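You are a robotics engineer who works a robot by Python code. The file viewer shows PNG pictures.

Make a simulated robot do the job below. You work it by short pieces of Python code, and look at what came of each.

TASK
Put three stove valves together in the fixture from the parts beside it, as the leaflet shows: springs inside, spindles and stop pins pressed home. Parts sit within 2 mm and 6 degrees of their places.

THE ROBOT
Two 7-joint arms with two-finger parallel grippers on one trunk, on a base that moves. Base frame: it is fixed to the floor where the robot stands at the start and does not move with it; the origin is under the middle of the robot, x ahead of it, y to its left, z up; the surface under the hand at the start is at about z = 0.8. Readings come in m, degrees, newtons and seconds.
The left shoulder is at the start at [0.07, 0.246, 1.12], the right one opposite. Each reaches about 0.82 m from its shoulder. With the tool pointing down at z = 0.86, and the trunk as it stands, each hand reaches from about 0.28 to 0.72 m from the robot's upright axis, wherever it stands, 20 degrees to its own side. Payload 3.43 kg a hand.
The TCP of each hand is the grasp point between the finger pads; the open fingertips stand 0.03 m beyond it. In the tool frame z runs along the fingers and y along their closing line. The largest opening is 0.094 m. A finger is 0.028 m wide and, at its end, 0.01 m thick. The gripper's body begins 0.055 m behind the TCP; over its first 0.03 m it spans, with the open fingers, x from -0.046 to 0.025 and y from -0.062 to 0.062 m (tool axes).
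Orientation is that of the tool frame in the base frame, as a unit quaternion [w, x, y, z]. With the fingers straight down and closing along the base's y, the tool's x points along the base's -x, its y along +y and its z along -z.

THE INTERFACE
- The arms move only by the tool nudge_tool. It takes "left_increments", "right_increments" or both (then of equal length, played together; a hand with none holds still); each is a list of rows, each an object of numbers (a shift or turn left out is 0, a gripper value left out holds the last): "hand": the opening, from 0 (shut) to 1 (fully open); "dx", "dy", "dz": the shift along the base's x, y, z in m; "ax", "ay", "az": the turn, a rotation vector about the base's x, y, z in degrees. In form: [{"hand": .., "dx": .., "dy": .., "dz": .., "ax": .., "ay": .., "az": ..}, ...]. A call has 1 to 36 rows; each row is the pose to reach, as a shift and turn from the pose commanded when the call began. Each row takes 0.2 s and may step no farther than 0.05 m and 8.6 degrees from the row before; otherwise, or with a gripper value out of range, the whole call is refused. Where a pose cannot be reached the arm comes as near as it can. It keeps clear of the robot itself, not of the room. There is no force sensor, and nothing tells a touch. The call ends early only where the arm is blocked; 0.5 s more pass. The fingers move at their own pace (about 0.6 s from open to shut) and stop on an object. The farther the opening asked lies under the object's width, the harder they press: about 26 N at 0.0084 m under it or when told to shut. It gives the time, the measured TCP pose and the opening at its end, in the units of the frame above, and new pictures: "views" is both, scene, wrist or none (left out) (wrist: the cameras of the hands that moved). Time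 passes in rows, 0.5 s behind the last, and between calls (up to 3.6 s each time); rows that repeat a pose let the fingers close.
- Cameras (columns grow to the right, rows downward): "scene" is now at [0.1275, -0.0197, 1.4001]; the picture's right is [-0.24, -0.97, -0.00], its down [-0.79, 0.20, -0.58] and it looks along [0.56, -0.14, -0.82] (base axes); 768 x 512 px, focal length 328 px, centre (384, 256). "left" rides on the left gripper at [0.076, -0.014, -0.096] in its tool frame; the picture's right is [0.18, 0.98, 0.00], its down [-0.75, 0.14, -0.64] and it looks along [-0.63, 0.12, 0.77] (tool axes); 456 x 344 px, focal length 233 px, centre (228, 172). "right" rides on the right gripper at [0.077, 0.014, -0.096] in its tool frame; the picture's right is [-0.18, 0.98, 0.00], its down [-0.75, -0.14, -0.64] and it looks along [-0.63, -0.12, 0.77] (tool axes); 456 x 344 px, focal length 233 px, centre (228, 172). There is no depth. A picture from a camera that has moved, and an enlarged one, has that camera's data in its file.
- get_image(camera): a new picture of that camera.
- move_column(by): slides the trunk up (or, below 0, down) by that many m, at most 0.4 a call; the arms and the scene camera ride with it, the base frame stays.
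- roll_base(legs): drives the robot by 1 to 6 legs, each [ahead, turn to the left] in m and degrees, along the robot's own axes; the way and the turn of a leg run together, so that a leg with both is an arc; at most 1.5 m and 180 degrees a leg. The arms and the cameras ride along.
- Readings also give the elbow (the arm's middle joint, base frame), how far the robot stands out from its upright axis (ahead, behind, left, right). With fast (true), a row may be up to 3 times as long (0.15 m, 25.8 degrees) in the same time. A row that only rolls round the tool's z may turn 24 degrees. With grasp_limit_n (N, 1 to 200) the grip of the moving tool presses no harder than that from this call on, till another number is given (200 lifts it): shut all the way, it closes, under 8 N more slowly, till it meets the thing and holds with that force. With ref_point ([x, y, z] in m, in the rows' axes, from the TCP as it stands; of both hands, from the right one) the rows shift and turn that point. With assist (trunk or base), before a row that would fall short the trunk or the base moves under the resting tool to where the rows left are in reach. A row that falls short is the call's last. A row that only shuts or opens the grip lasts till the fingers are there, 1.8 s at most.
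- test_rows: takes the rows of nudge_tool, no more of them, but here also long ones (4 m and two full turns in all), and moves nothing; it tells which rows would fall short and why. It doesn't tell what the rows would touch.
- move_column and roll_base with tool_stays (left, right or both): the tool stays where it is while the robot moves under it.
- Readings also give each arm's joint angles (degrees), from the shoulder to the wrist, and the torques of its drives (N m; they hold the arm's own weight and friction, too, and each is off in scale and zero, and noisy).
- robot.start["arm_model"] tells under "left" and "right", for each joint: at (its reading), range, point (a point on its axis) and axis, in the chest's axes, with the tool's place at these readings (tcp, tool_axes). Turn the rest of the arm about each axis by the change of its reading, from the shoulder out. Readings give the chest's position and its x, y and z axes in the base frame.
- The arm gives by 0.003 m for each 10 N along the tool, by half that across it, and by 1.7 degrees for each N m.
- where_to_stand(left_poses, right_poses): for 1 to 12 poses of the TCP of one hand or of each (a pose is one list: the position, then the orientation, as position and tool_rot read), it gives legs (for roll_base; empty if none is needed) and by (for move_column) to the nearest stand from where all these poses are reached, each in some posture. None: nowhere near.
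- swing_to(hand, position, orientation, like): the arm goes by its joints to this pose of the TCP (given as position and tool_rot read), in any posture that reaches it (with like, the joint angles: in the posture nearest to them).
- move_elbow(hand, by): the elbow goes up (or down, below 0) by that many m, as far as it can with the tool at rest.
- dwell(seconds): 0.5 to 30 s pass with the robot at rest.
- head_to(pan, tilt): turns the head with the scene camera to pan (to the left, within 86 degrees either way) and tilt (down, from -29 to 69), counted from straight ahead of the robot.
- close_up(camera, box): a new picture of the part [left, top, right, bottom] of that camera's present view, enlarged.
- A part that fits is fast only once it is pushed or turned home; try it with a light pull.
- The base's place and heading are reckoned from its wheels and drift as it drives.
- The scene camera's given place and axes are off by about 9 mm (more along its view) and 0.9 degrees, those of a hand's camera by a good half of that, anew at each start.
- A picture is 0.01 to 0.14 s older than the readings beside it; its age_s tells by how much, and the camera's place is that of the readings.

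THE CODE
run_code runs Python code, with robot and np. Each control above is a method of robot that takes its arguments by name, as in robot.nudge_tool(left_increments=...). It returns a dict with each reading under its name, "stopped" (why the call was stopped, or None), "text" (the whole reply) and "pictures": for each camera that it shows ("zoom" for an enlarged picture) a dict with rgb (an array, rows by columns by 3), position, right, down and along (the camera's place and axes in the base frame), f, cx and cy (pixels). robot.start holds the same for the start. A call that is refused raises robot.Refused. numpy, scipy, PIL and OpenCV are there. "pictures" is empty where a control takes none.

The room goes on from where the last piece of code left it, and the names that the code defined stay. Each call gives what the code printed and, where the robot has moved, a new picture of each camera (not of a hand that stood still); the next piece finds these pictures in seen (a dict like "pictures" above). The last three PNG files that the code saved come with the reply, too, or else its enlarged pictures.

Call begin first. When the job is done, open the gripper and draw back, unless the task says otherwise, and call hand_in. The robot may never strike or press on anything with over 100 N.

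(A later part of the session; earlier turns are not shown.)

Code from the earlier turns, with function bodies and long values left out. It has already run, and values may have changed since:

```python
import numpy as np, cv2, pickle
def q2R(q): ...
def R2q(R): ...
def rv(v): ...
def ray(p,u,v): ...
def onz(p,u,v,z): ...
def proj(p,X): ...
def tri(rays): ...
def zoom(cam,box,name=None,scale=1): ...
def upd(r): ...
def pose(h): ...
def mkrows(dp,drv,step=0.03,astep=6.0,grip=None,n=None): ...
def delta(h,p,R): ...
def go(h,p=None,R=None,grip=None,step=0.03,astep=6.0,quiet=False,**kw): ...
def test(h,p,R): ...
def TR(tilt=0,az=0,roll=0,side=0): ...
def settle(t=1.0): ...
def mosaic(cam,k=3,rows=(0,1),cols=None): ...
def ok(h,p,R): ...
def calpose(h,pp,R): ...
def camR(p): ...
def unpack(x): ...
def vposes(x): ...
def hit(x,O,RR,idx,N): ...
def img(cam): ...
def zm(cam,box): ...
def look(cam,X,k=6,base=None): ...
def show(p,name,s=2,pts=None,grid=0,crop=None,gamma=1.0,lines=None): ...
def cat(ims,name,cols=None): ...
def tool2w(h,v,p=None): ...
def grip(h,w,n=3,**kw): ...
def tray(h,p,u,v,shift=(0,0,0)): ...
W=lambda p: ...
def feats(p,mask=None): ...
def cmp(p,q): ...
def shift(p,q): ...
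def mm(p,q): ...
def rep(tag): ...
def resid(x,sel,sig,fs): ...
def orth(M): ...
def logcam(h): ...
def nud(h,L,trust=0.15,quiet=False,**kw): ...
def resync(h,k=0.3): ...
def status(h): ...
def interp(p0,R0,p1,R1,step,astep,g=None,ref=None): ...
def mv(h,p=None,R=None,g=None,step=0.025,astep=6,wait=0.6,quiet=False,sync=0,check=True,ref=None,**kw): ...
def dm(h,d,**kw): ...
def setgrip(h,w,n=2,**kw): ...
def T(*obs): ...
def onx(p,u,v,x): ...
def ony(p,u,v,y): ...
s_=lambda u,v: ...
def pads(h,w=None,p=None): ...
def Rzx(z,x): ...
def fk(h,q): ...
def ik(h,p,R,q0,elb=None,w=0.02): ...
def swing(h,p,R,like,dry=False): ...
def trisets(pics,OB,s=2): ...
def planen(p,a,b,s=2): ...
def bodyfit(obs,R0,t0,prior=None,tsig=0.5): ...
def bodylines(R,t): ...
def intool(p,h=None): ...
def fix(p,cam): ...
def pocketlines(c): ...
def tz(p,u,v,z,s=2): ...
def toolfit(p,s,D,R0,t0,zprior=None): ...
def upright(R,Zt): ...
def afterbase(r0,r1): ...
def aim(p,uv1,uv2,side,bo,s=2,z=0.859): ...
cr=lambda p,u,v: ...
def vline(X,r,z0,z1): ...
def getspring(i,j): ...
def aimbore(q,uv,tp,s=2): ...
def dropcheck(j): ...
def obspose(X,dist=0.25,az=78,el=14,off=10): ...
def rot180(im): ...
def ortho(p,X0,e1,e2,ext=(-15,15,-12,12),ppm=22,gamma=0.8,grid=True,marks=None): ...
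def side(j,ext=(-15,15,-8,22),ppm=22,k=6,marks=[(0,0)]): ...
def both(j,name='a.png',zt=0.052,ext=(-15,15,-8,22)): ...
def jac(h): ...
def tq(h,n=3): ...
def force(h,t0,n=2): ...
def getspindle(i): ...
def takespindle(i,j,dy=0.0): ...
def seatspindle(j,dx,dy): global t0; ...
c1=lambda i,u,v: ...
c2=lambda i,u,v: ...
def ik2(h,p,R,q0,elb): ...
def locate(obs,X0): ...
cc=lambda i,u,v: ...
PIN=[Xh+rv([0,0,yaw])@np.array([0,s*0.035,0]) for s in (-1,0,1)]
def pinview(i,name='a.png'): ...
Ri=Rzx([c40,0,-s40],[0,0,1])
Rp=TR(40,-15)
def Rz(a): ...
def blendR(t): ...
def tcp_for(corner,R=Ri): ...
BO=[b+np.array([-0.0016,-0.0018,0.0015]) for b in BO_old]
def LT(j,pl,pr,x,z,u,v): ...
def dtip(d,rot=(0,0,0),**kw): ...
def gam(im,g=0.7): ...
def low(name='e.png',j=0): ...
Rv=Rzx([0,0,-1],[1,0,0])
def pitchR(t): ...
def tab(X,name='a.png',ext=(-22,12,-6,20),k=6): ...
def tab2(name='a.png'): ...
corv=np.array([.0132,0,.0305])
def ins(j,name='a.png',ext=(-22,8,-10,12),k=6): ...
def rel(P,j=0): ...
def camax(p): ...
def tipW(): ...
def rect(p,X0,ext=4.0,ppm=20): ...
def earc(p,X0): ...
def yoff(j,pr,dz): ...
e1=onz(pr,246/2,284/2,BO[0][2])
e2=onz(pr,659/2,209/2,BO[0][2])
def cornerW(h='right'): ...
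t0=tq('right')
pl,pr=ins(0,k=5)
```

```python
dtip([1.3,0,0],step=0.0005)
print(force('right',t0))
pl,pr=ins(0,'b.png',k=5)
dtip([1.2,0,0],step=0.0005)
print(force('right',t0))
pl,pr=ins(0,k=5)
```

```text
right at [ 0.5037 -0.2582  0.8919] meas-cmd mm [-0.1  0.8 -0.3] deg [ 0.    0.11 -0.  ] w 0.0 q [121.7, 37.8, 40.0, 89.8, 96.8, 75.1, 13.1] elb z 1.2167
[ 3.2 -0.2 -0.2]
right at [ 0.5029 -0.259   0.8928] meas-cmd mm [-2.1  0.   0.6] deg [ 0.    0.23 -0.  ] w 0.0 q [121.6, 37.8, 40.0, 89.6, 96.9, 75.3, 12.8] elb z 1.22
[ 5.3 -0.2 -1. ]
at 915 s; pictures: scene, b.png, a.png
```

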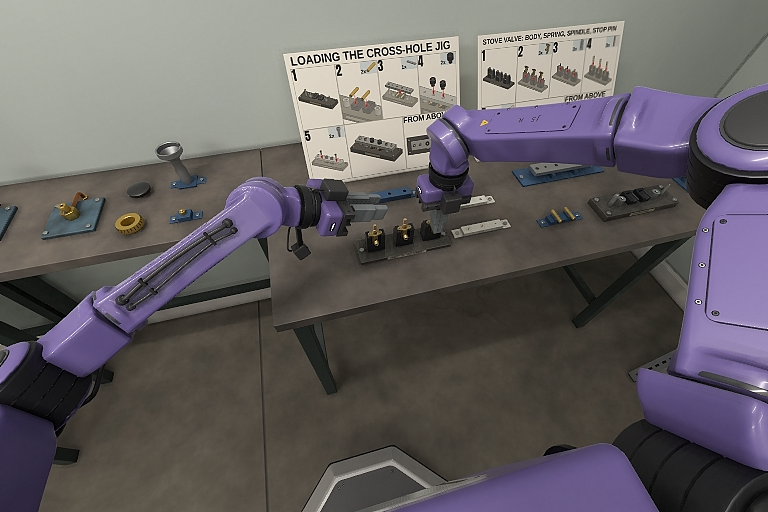

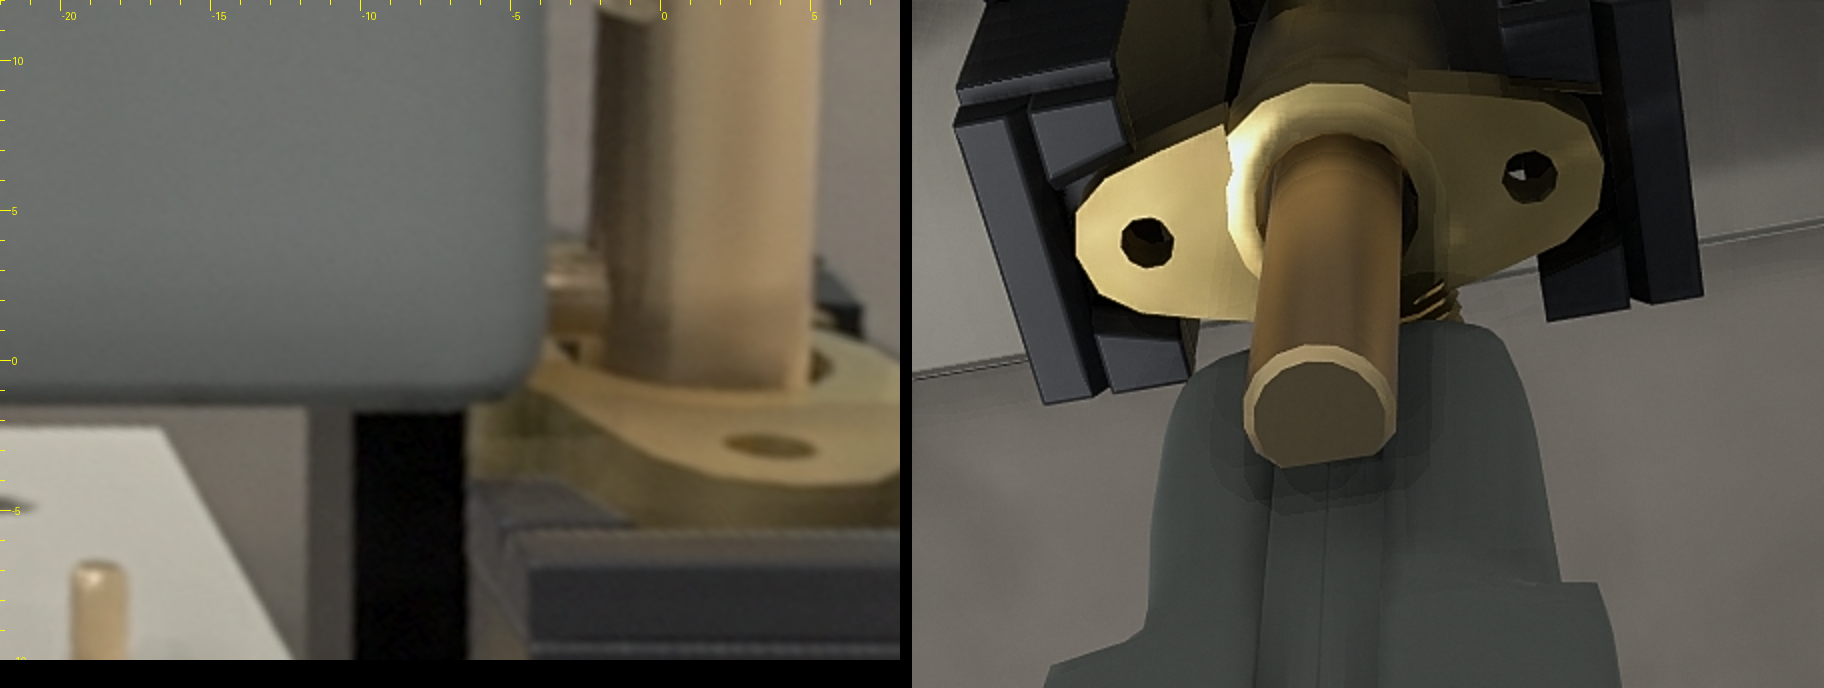

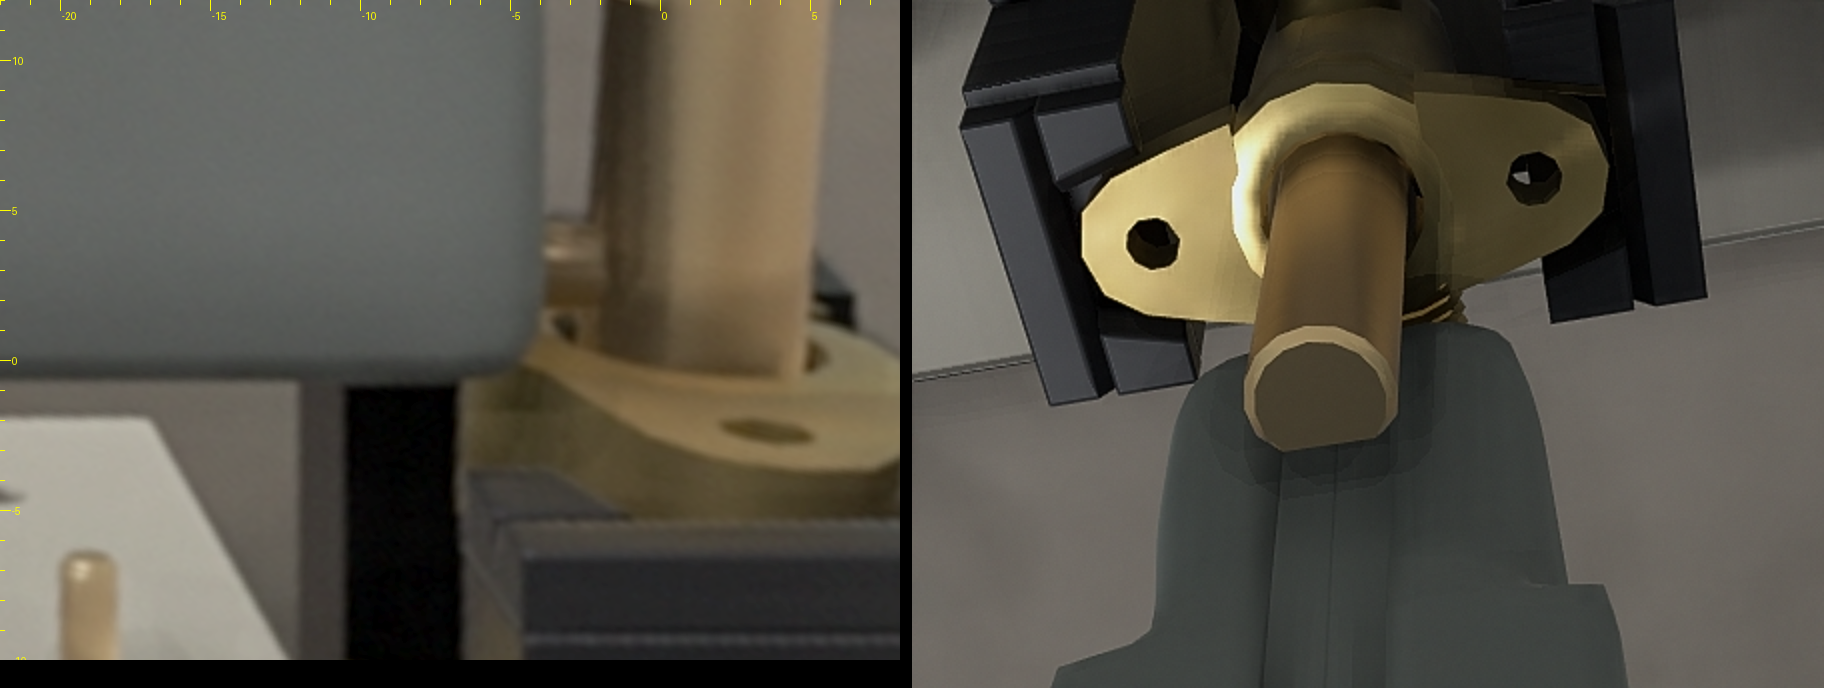

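```python
dtip([-3,0,-0.3],step=0.0006)
dtip([-6,0,0.5],step=0.0015)
pl,pr=ins(0,k=5)
```

```text
right at [ 0.5018 -0.2581  0.8928] meas-cmd mm [-0.2  0.9  0.9] deg [0. 0. 0.] w 0.0 q [122.1, 38.1, 39.9, 90.5, 96.6, 75.0, 13.5] elb z 1.2191
right at [ 0.4953 -0.2583  0.8923] meas-cmd mm [-0.7  0.7 -0.1] deg [0. 0. 0.] w 0.0 q [122.8, 39.0, 39.5, 92.4, 96.0, 74.6, 14.5] elb z 1.222
at 919 s; pictures: scene, right, a.png
```

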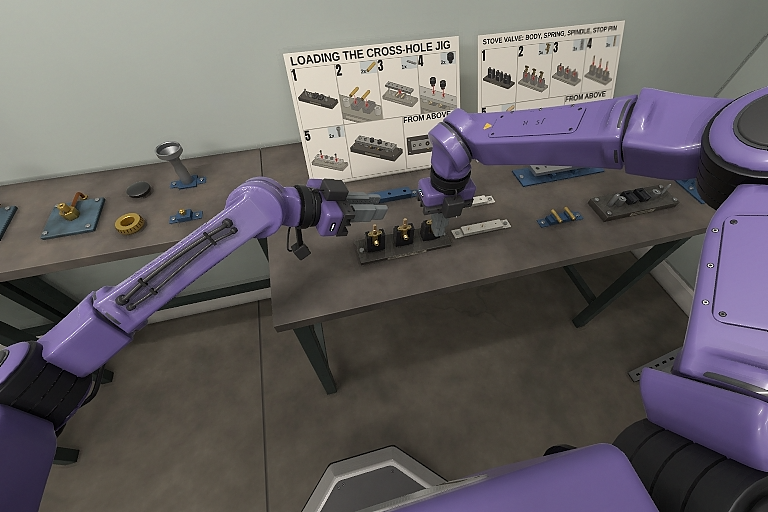

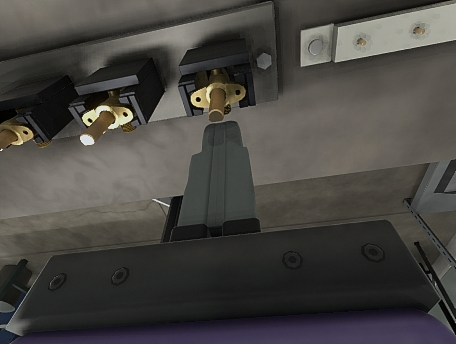

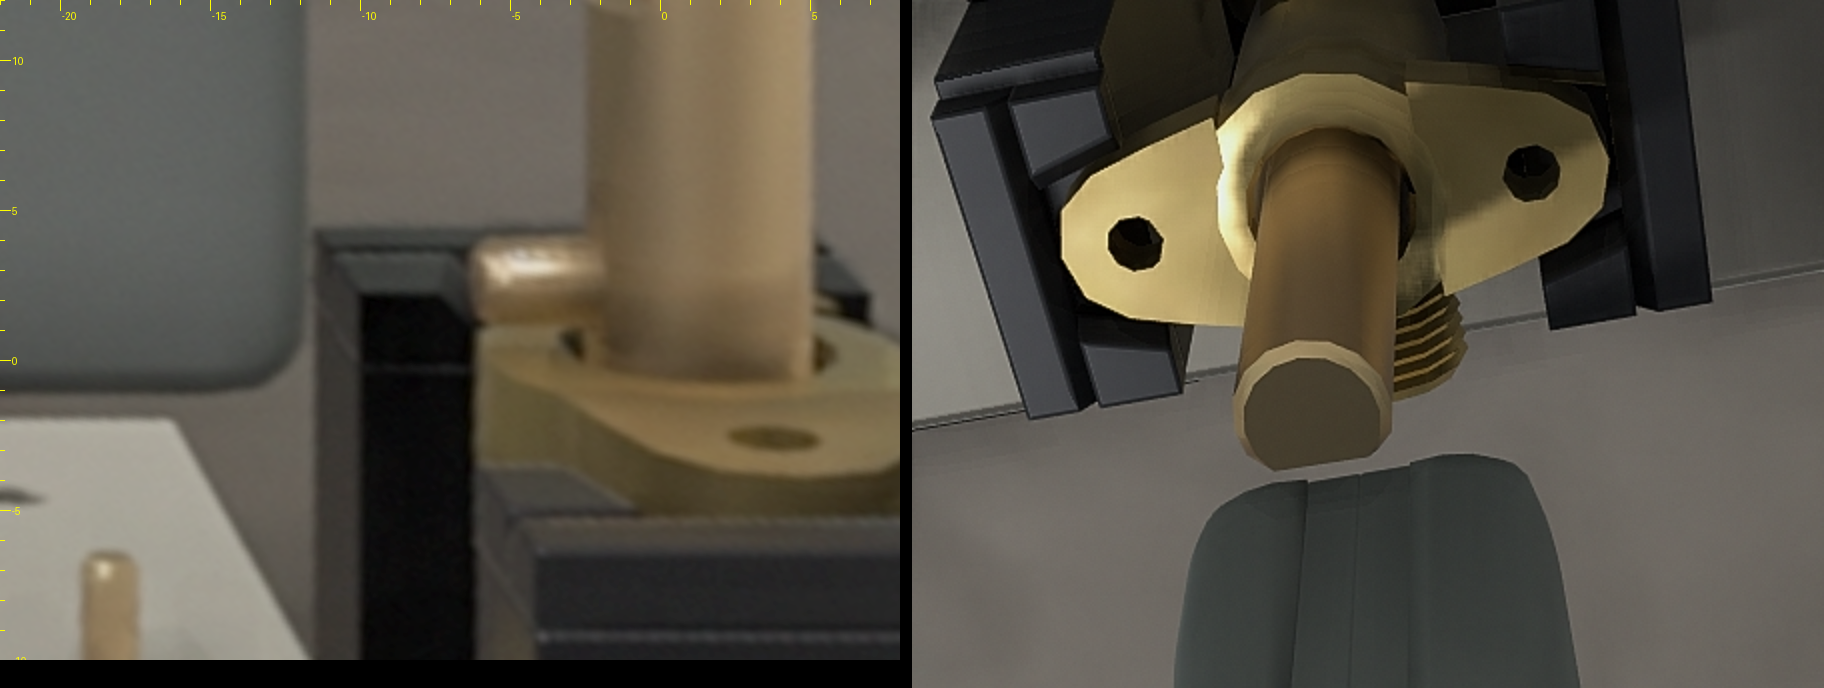

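```python
setgrip('right',0.007,2)
d=yoff(0,pr,2.6)
dtip([0,-d[1]*1000,-0.6],step=0.001)
dtip([7.5,0,0],step=0.001)
pl,pr=ins(0,k=5)
d=yoff(0,pr,2.2)
```

```text
tip-axis mm [-9.94  1.37  2.6 ] span 21.6 yaw 0.0 score 9.9 5.9
right at [ 0.4948 -0.2595  0.893 ] meas-cmd mm [-1.2  0.9  1.2] deg [0. 0. 0.] w 0.006 q [122.8, 39.1, 39.4, 92.4, 96.0, 74.6, 14.4] elb z 1.2203
right at [ 0.5031 -0.2603  0.8923] meas-cmd mm [-0.4  0.1  0.5] deg [0. 0. 0.] w 0.006 q [121.7, 38.1, 39.9, 90.0, 96.6, 75.0, 13.1] elb z 1.2213
tip-axis mm [-1.97 -0.1   2.2 ] span 21.6 yaw 0.1 score 9.7 4.3
at 924 s; pictures: scene, right, a.png
```

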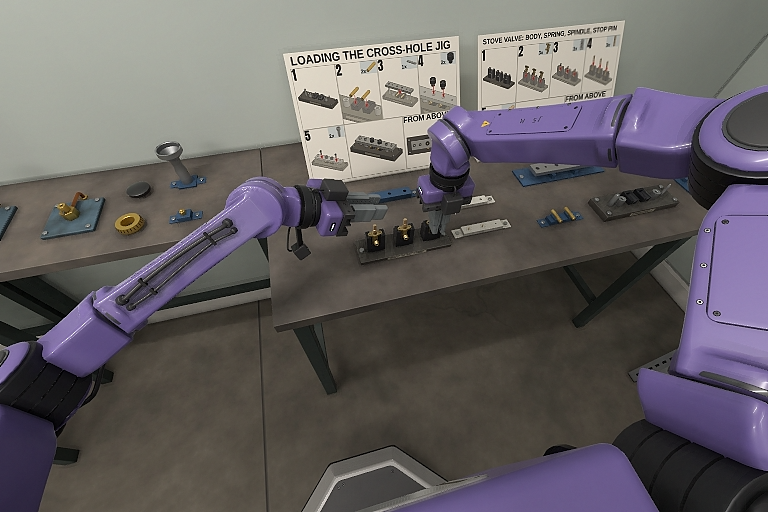

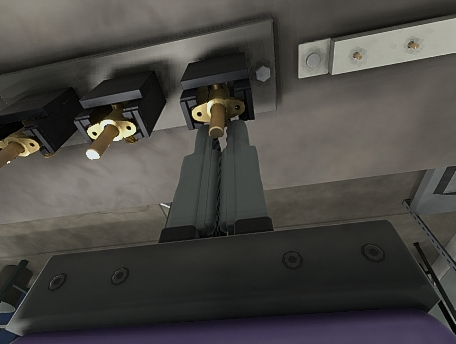

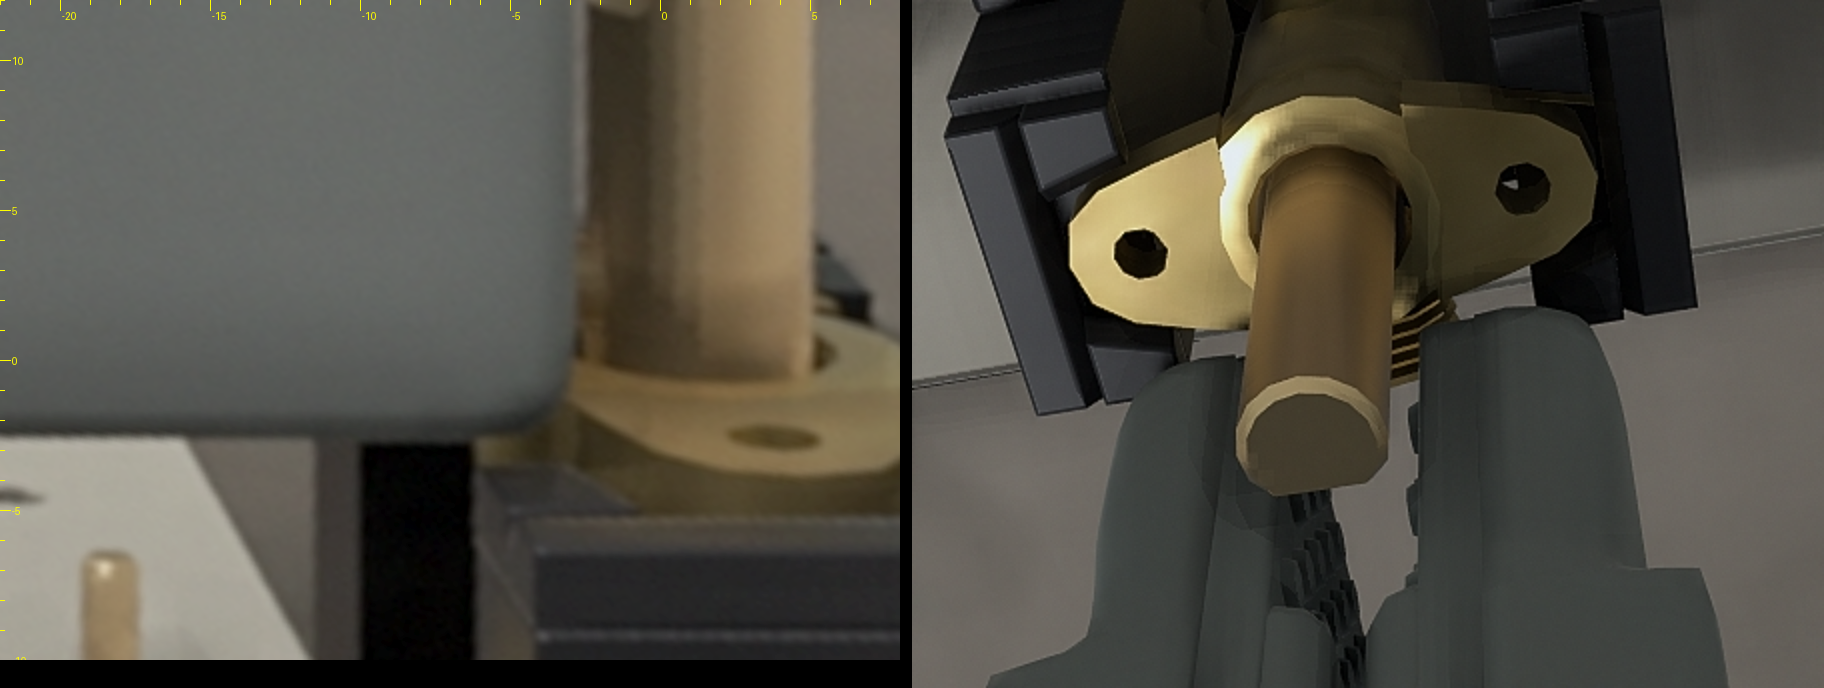

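```python
dtip([2.3,0,0.35],step=0.0006)
pl,pr=ins(0,'c.png',k=5)
d=yoff(0,pr,2.2)
setgrip('right',0.0,5,grasp_limit_n=6)
status('right')
pl,pr=ins(0,'b.png',k=5)
d=yoff(0,pr,2.2)
```

```text
right at [ 0.5061 -0.2603  0.8925] meas-cmd mm [0.3 0.1 0.4] deg [0. 0. 0.] w 0.006 q [121.4, 37.8, 40.1, 89.3, 96.7, 75.1, 12.7] elb z 1.2185
tip-axis mm [ 0.47 -0.18  2.2 ] span 21.55 yaw 0.3 score 9.8 3.4
right at [ 0.506  -0.2602  0.8926] meas-cmd mm [0.2 0.2 0.5] deg [0. 0. 0.] w 0.0023 q [121.4, 37.8, 40.1, 89.3, 96.8, 75.1, 12.7] elb z 1.2185
tip-axis mm [ 0.5  -0.08  2.2 ] span 21.55 yaw 0.7 score 9.4 3.6
at 927 s; pictures: scene, right, c.png, b.png
```

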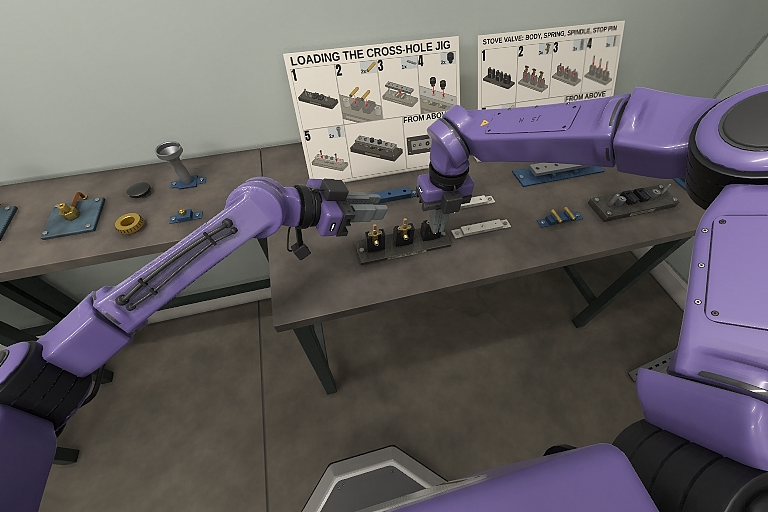

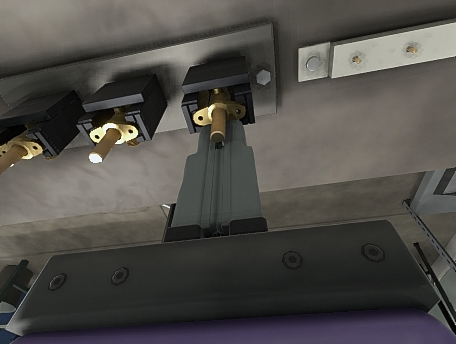

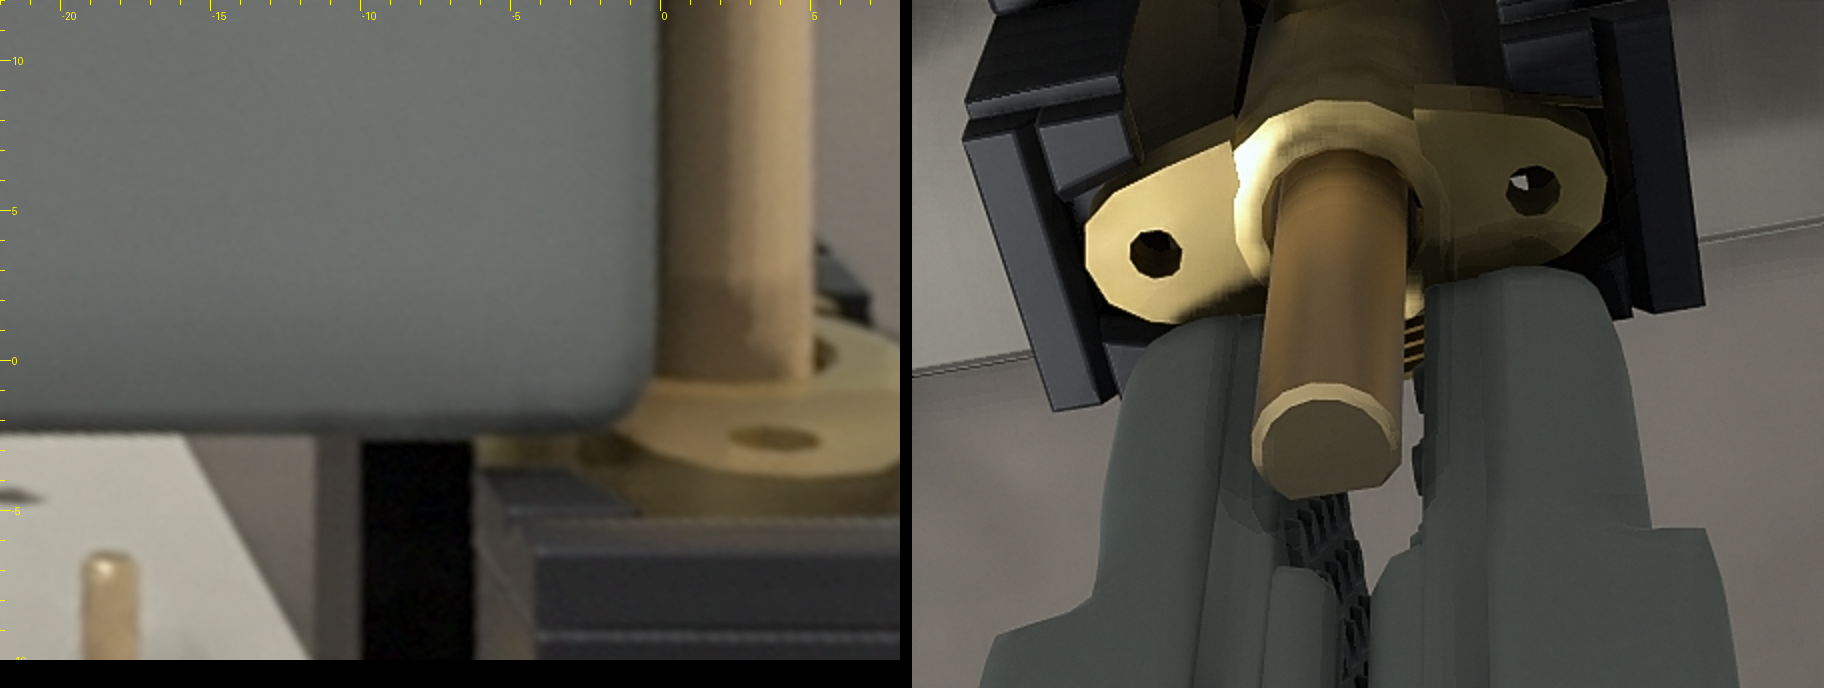

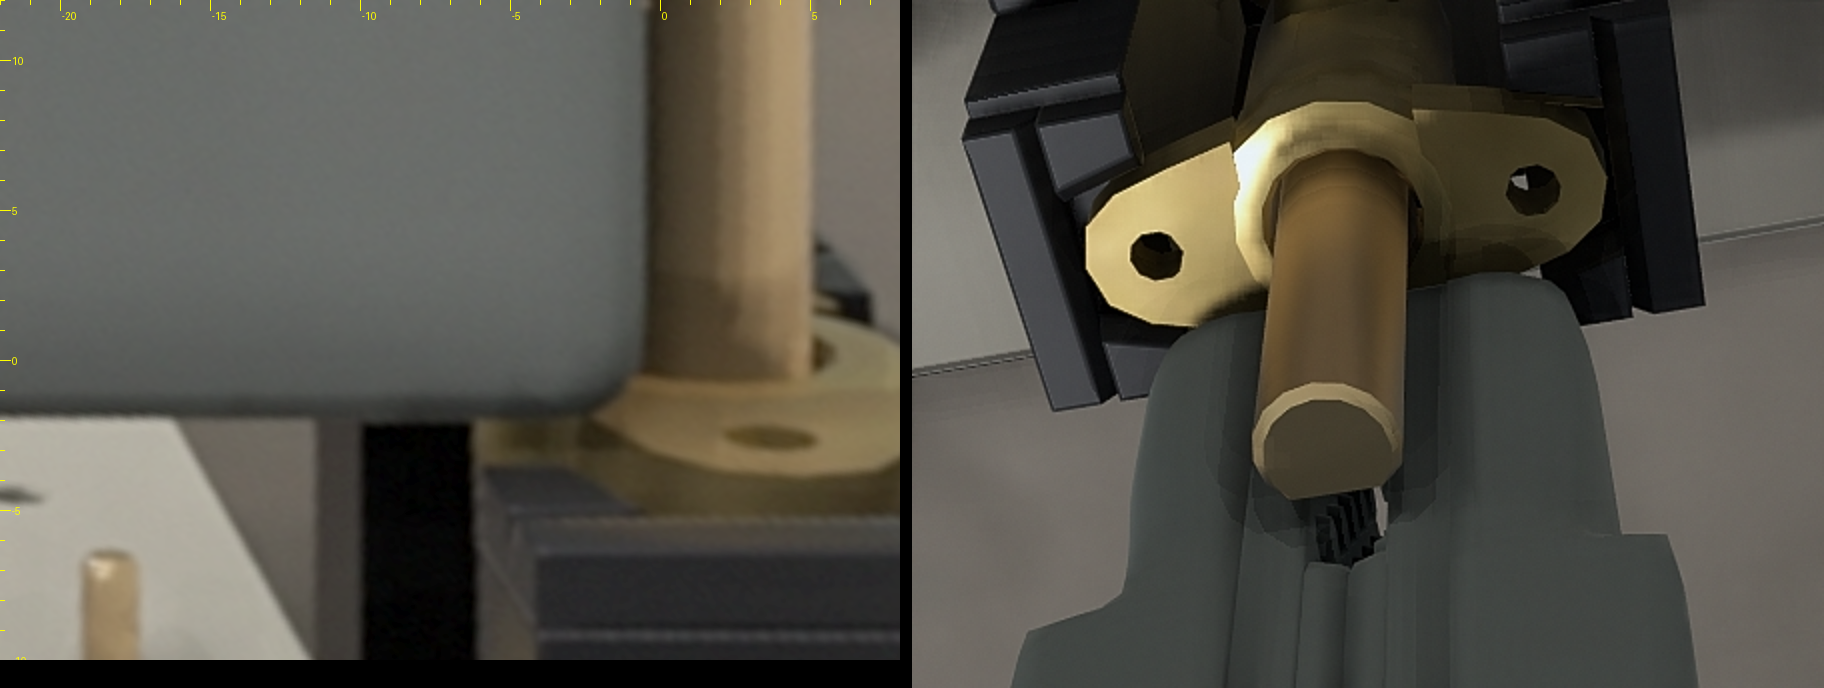

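```python
t0=tq('right')
dtip([-2.2,0,0],step=0.0005)
print(force('right',t0))
pl,pr=ins(0,'b.png',k=5)
d=yoff(0,pr,2.2)
```

```text
right at [ 0.5051 -0.2593  0.8927] meas-cmd mm [1.5 1.1 0.6] deg [ 0.23 -0.23  0.11] w 0.0025 q [121.9, 38.2, 40.0, 90.1, 96.5, 74.9, 13.3] elb z 1.2185
[-5.2  0.5  1.8]
tip-axis mm [0.32 0.06 2.2 ] span 21.6 yaw -0.1 score 9.4 2.7
at 932 s; pictures: scene, b.png
```

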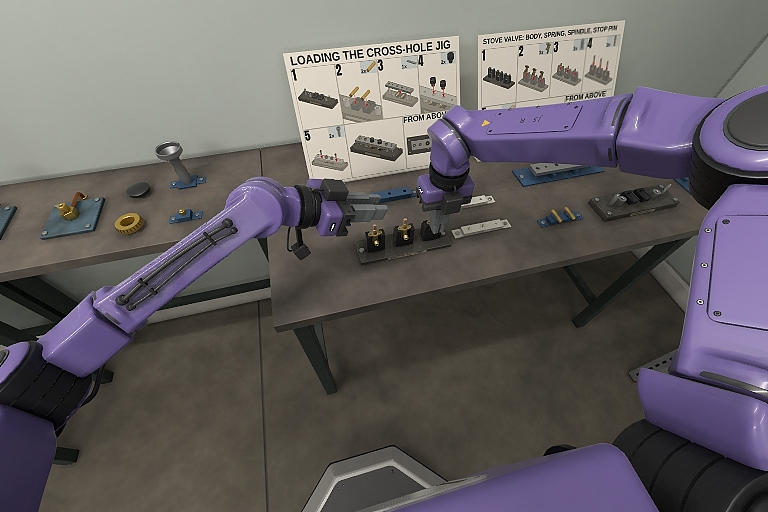

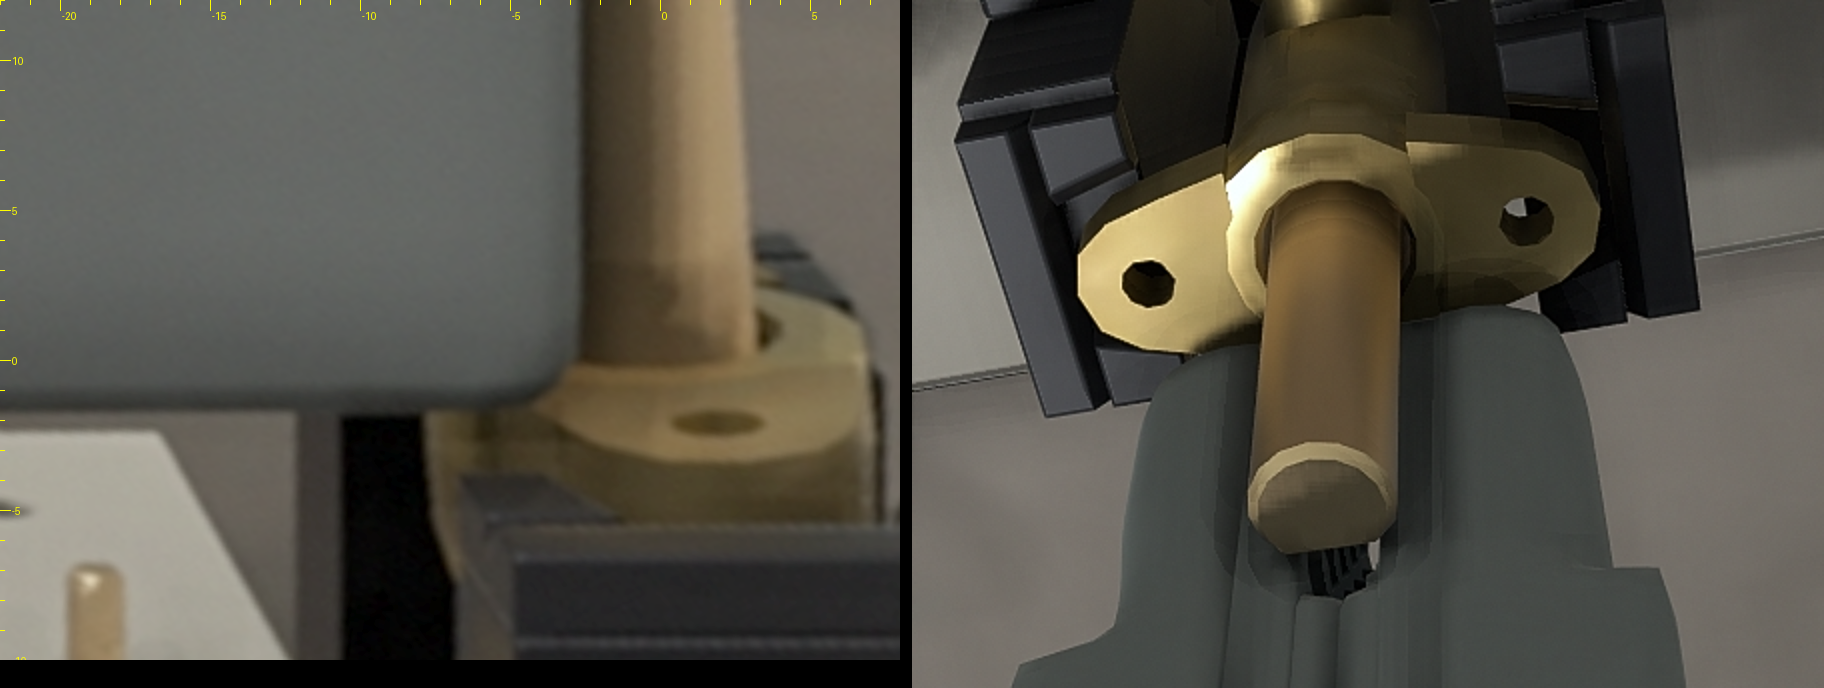

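```python
dtip([1.5,0,-0.2],step=0.0005)
setgrip('right',0.007,3)
dtip([-1.0,0,0.6],step=0.0007)
dtip([-12,0,1],step=0.002)
pl,pr=ins(0,'b.png',k=5)
```

```text
right at [ 0.5054 -0.2594  0.8926] meas-cmd mm [0.3 1.  0.7] deg [ 0.23 -0.11  0.11] w 0.0025 q [121.6, 38.0, 40.1, 89.7, 96.7, 75.1, 12.9] elb z 1.2199
right at [ 0.5043 -0.26    0.8941] meas-cmd mm [0.2 0.4 1.6] deg [ 0.11  0.11 -0.  ] w 0.0058 q [121.8, 38.1, 40.1, 89.8, 96.7, 75.3, 12.9] elb z 1.2182
right at [ 0.4922 -0.2607  0.8943] meas-cmd mm [ 0.1 -0.3  0.8] deg [ 0.11  0.11 -0.  ] w 0.0058 q [123.4, 39.7, 39.4, 93.3, 95.7, 74.8, 14.7] elb z 1.2212
at 938 s; pictures: scene, right, b.png
```

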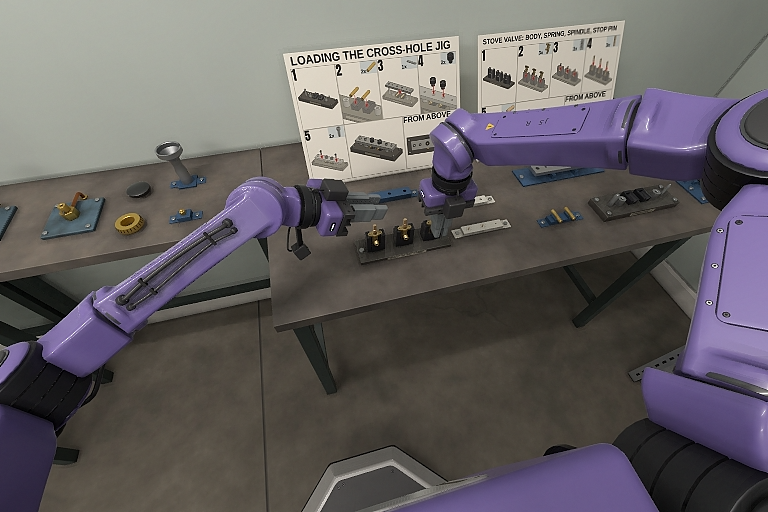

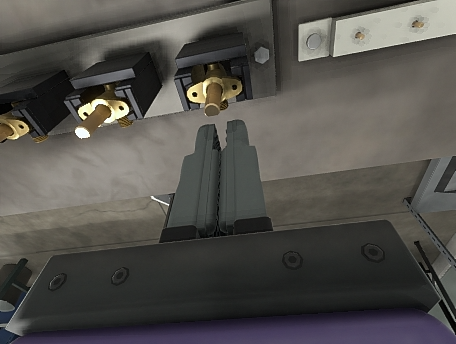

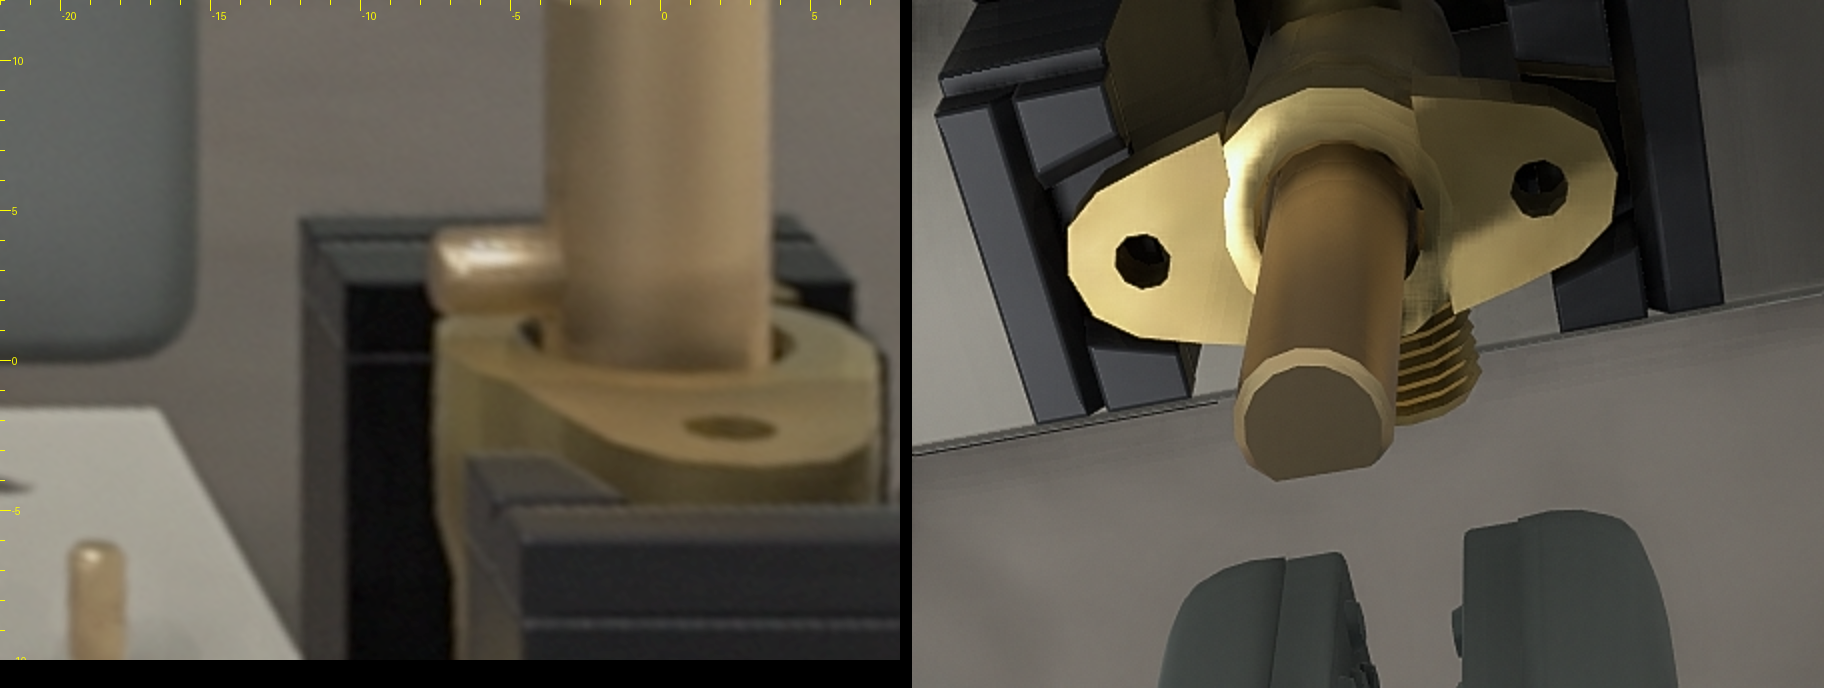

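```python
mv('right',[0.475,-0.30,0.93],Rv,g=0.012)
mv('right',[0.49,-0.36,0.93],Ri,astep=7)
mv('right',[0.50,-0.38,0.93],blendR(2/3),astep=7)
mv('right',[0.505,-0.39,0.93],blendR(1/3),astep=7)
mv('right',[0.505,-0.39,0.92],Rp,astep=7)
for t in (40,45,50,53):
  for az in (-15,-5,5):
    R=TR(t,az)
    print(t,az,[test('right',PIN[i]+[0,0,-0.004]-R@corv,R)[:70] for i in (1,2)])
```

```text
right at [ 0.4739 -0.2981  0.9304] meas-cmd mm [-1.1  1.9  0.4] deg [ 0.11  0.11 -0.  ] w 0.0119 q [132.0, 45.7, 35.0, 97.6, 94.9, 79.0, 9.6] elb z 1.2371
right at [ 0.4894 -0.3574  0.9315] meas-cmd mm [-0.6  2.6  1.5] deg [-0.05 -0.05  0.1 ] w 0.0119 q [147.5, 82.4, 19.2, 123.9, 30.3, 47.8, 50.5] elb z 1.1395
right at [ 0.4998 -0.379   0.9297] meas-cmd mm [-0.2  1.  -0.3] deg [0.16 0.12 0.05] w 0.0119 q [155.0, 65.4, 6.6, 119.7, 37.7, 40.0, 6.3] elb z 1.212
right at [ 0.5048 -0.388   0.9308] meas-cmd mm [-0.2  2.   0.8] deg [-0.14 -0.23 -0.11] w 0.0119 q [154.3, 39.4, -3.4, 117.1, 40.4, 24.7, -22.8] elb z 1.2994
right at [ 0.5049 -0.3899  0.9209] meas-cmd mm [-0.1  0.1  0.9] deg [0.35 0.34 0.07] w 0.0119 q [149.3, 17.7, -10.1, 115.2, 28.3, 12.0, -42.3] elb z 1.3382
40 -15 ['every row is in reach', 'every row is in reach']
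40 -5 ['every row is in reach', 'every row is in reach']
40 5 ['every row is in reach', 'every row is in reach']
45 -15 ['every row is in reach', 'every row is in reach']
45 -5 ['every row is in reach', 'every row is in reach']
45 5 ['every row is in reach', 'every row is in reach']
50 -15 ['every row is in reach', 'every row is in reach']
50 -5 ['every row is in reach', 'every row is in reach']
50 5 ['every row is in reach', 'every row is in reach']
53 -15 ['every row is in reach', 'every row is in reach']
53 -5 ['every row is in reach', 'every row is in reach']
53 5 ['every row is in reach', 'every row is in reach']
at 951 s; pictures: scene, right
```

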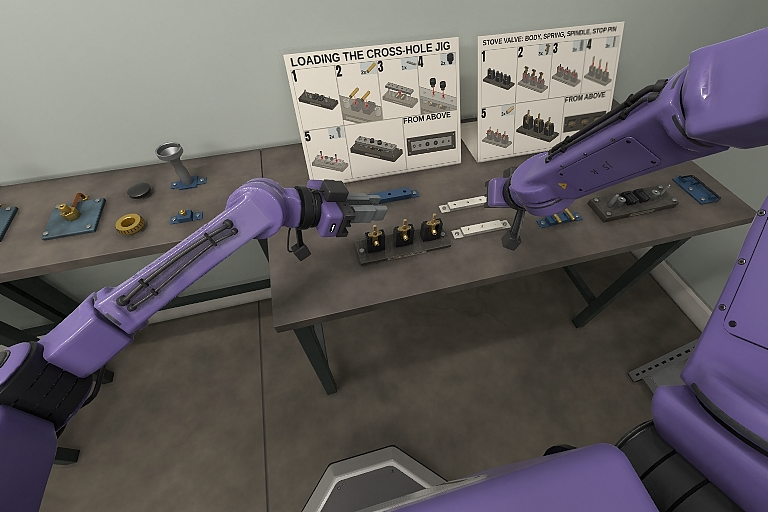

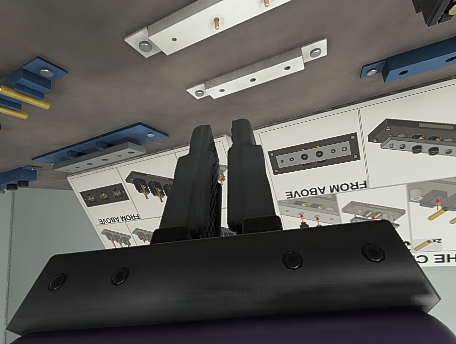

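```python
r=robot.move_elbow(hand='right',by=-0.09)
print(r['stopped'],r['right_joint angles'],r['right_elbow'],r['right_position'])
Rp2=TR(48,-10)
mv('right',PIN[1]+[0,0,0.030]-Rp2@corv,Rp2,step=0.015,sync=0.0)
pf=img('right'); print(pf['position'])
pl=look('left',np.array(pf['position'])+[0.03,0,-0.01],2.0)
a=ortho(pl,np.array([pf['position'][0],pf['position'][1],0.80]),np.array([1,0,0]),np.array([0,0,1]),ext=(-80,120,-10,150),ppm=4.5,gamma=0.7)
a.save('a.png')
```

```text
None [150.0, 54.6, 8.9, 115.2, 49.6, 42.9, -109.0] [0.1315, -0.4814, 1.2476] [0.505, -0.3896, 0.9212]
right at [ 0.5109 -0.387   0.8771] meas-cmd mm [-0.8  1.2  1.2] deg [-0.12  0.28 -0.11] w 0.0119 q [139.0, 61.6, 12.8, 115.5, 20.7, 41.8, -93.8] elb z 1.1997
[ 0.3973 -0.351   0.8818]
at 955 s; pictures: scene, right, a.png
```

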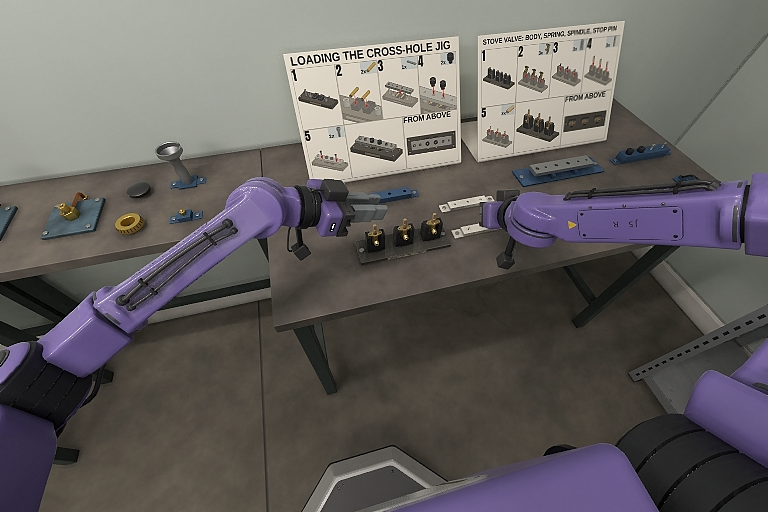

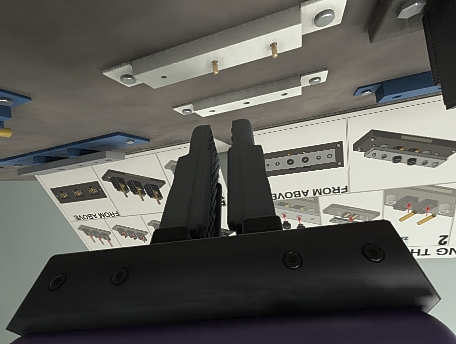

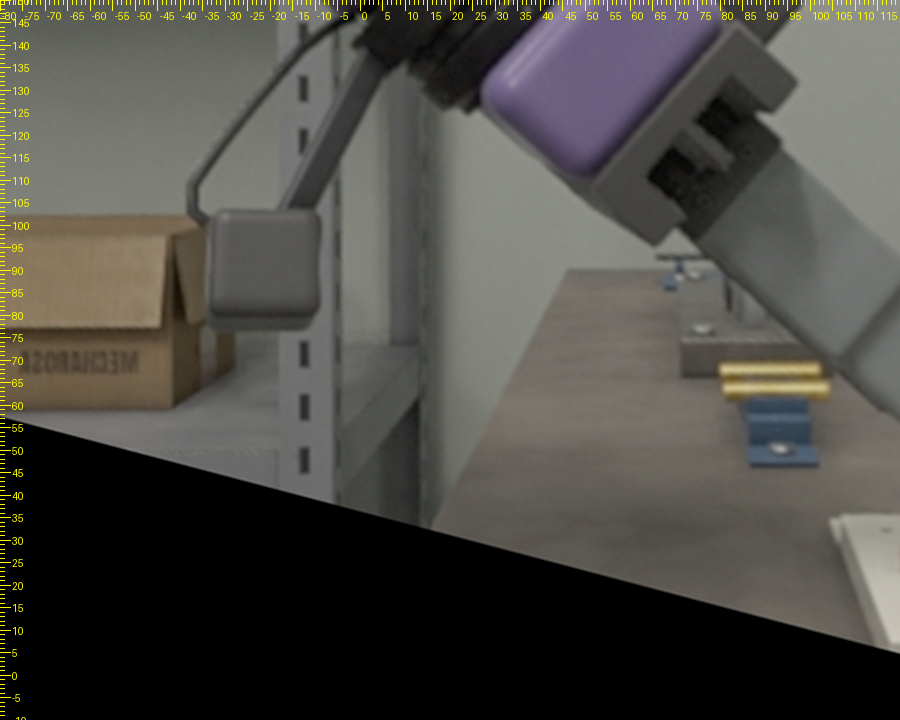

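```python
Rp2=TR(55,-10)
print([test('right',PIN[i]+[0,0,-0.004]-Rp2@corv,Rp2)[:70] for i in (1,2)])
pp,Ro=obspose(PIN[1],dist=0.38,az=78,el=15)
print(pp,pp+Ro@np.array([0.076,-0.014,-0.096]),pp+Ro@np.array([0,0,0.03]),test('left',pp,Ro))
mv('left',pp,Ro,step=0.015)
mv('right',PIN[1]+[0,0,0.008]-Rp2@corv,Rp2,step=0.008)
def pinview(i,name='a.png',ext=(-14,14,-9,12)):
    pl=look('left',np.array(PIN[i])+[0,0,0.002],6)
    a=ortho(pl,PIN[i],np.array([1,0,0]),np.array([0,0,1]),ext=ext,ppm=32,gamma=0.7)
    pr=look('right',np.array(PIN[i])+[0,0,0.0],6)
    cat([a,show(pr,None,2)],name)
    return pl,pr
pl,pr=pinview(1)
```

```text
['every row is in reach', 'every row is in reach']
[ 0.4883 -0.1488  0.9419] [ 0.4498 -0.0352  0.9136] [ 0.4939 -0.1754  0.9292] every row is in reach
left at [ 0.4881 -0.1489  0.9418] meas-cmd mm [-0.2 -0.1 -0.1] deg [-0.2  -0.13 -0.09] w 0.0199 q [64.7, 18.0, 106.5, 86.8, -80.9, -39.1, -15.9] elb z 0.9972
right at [ 0.5061 -0.3864  0.8524] meas-cmd mm [-2.   1.2  0.4] deg [-0.29  0.04 -0.11] w 0.0119 q [128.8, 66.8, 18.5, 116.2, -1.6, 47.1, -83.7] elb z 1.1686
at 959 s; pictures: scene, right, left, a.png
```

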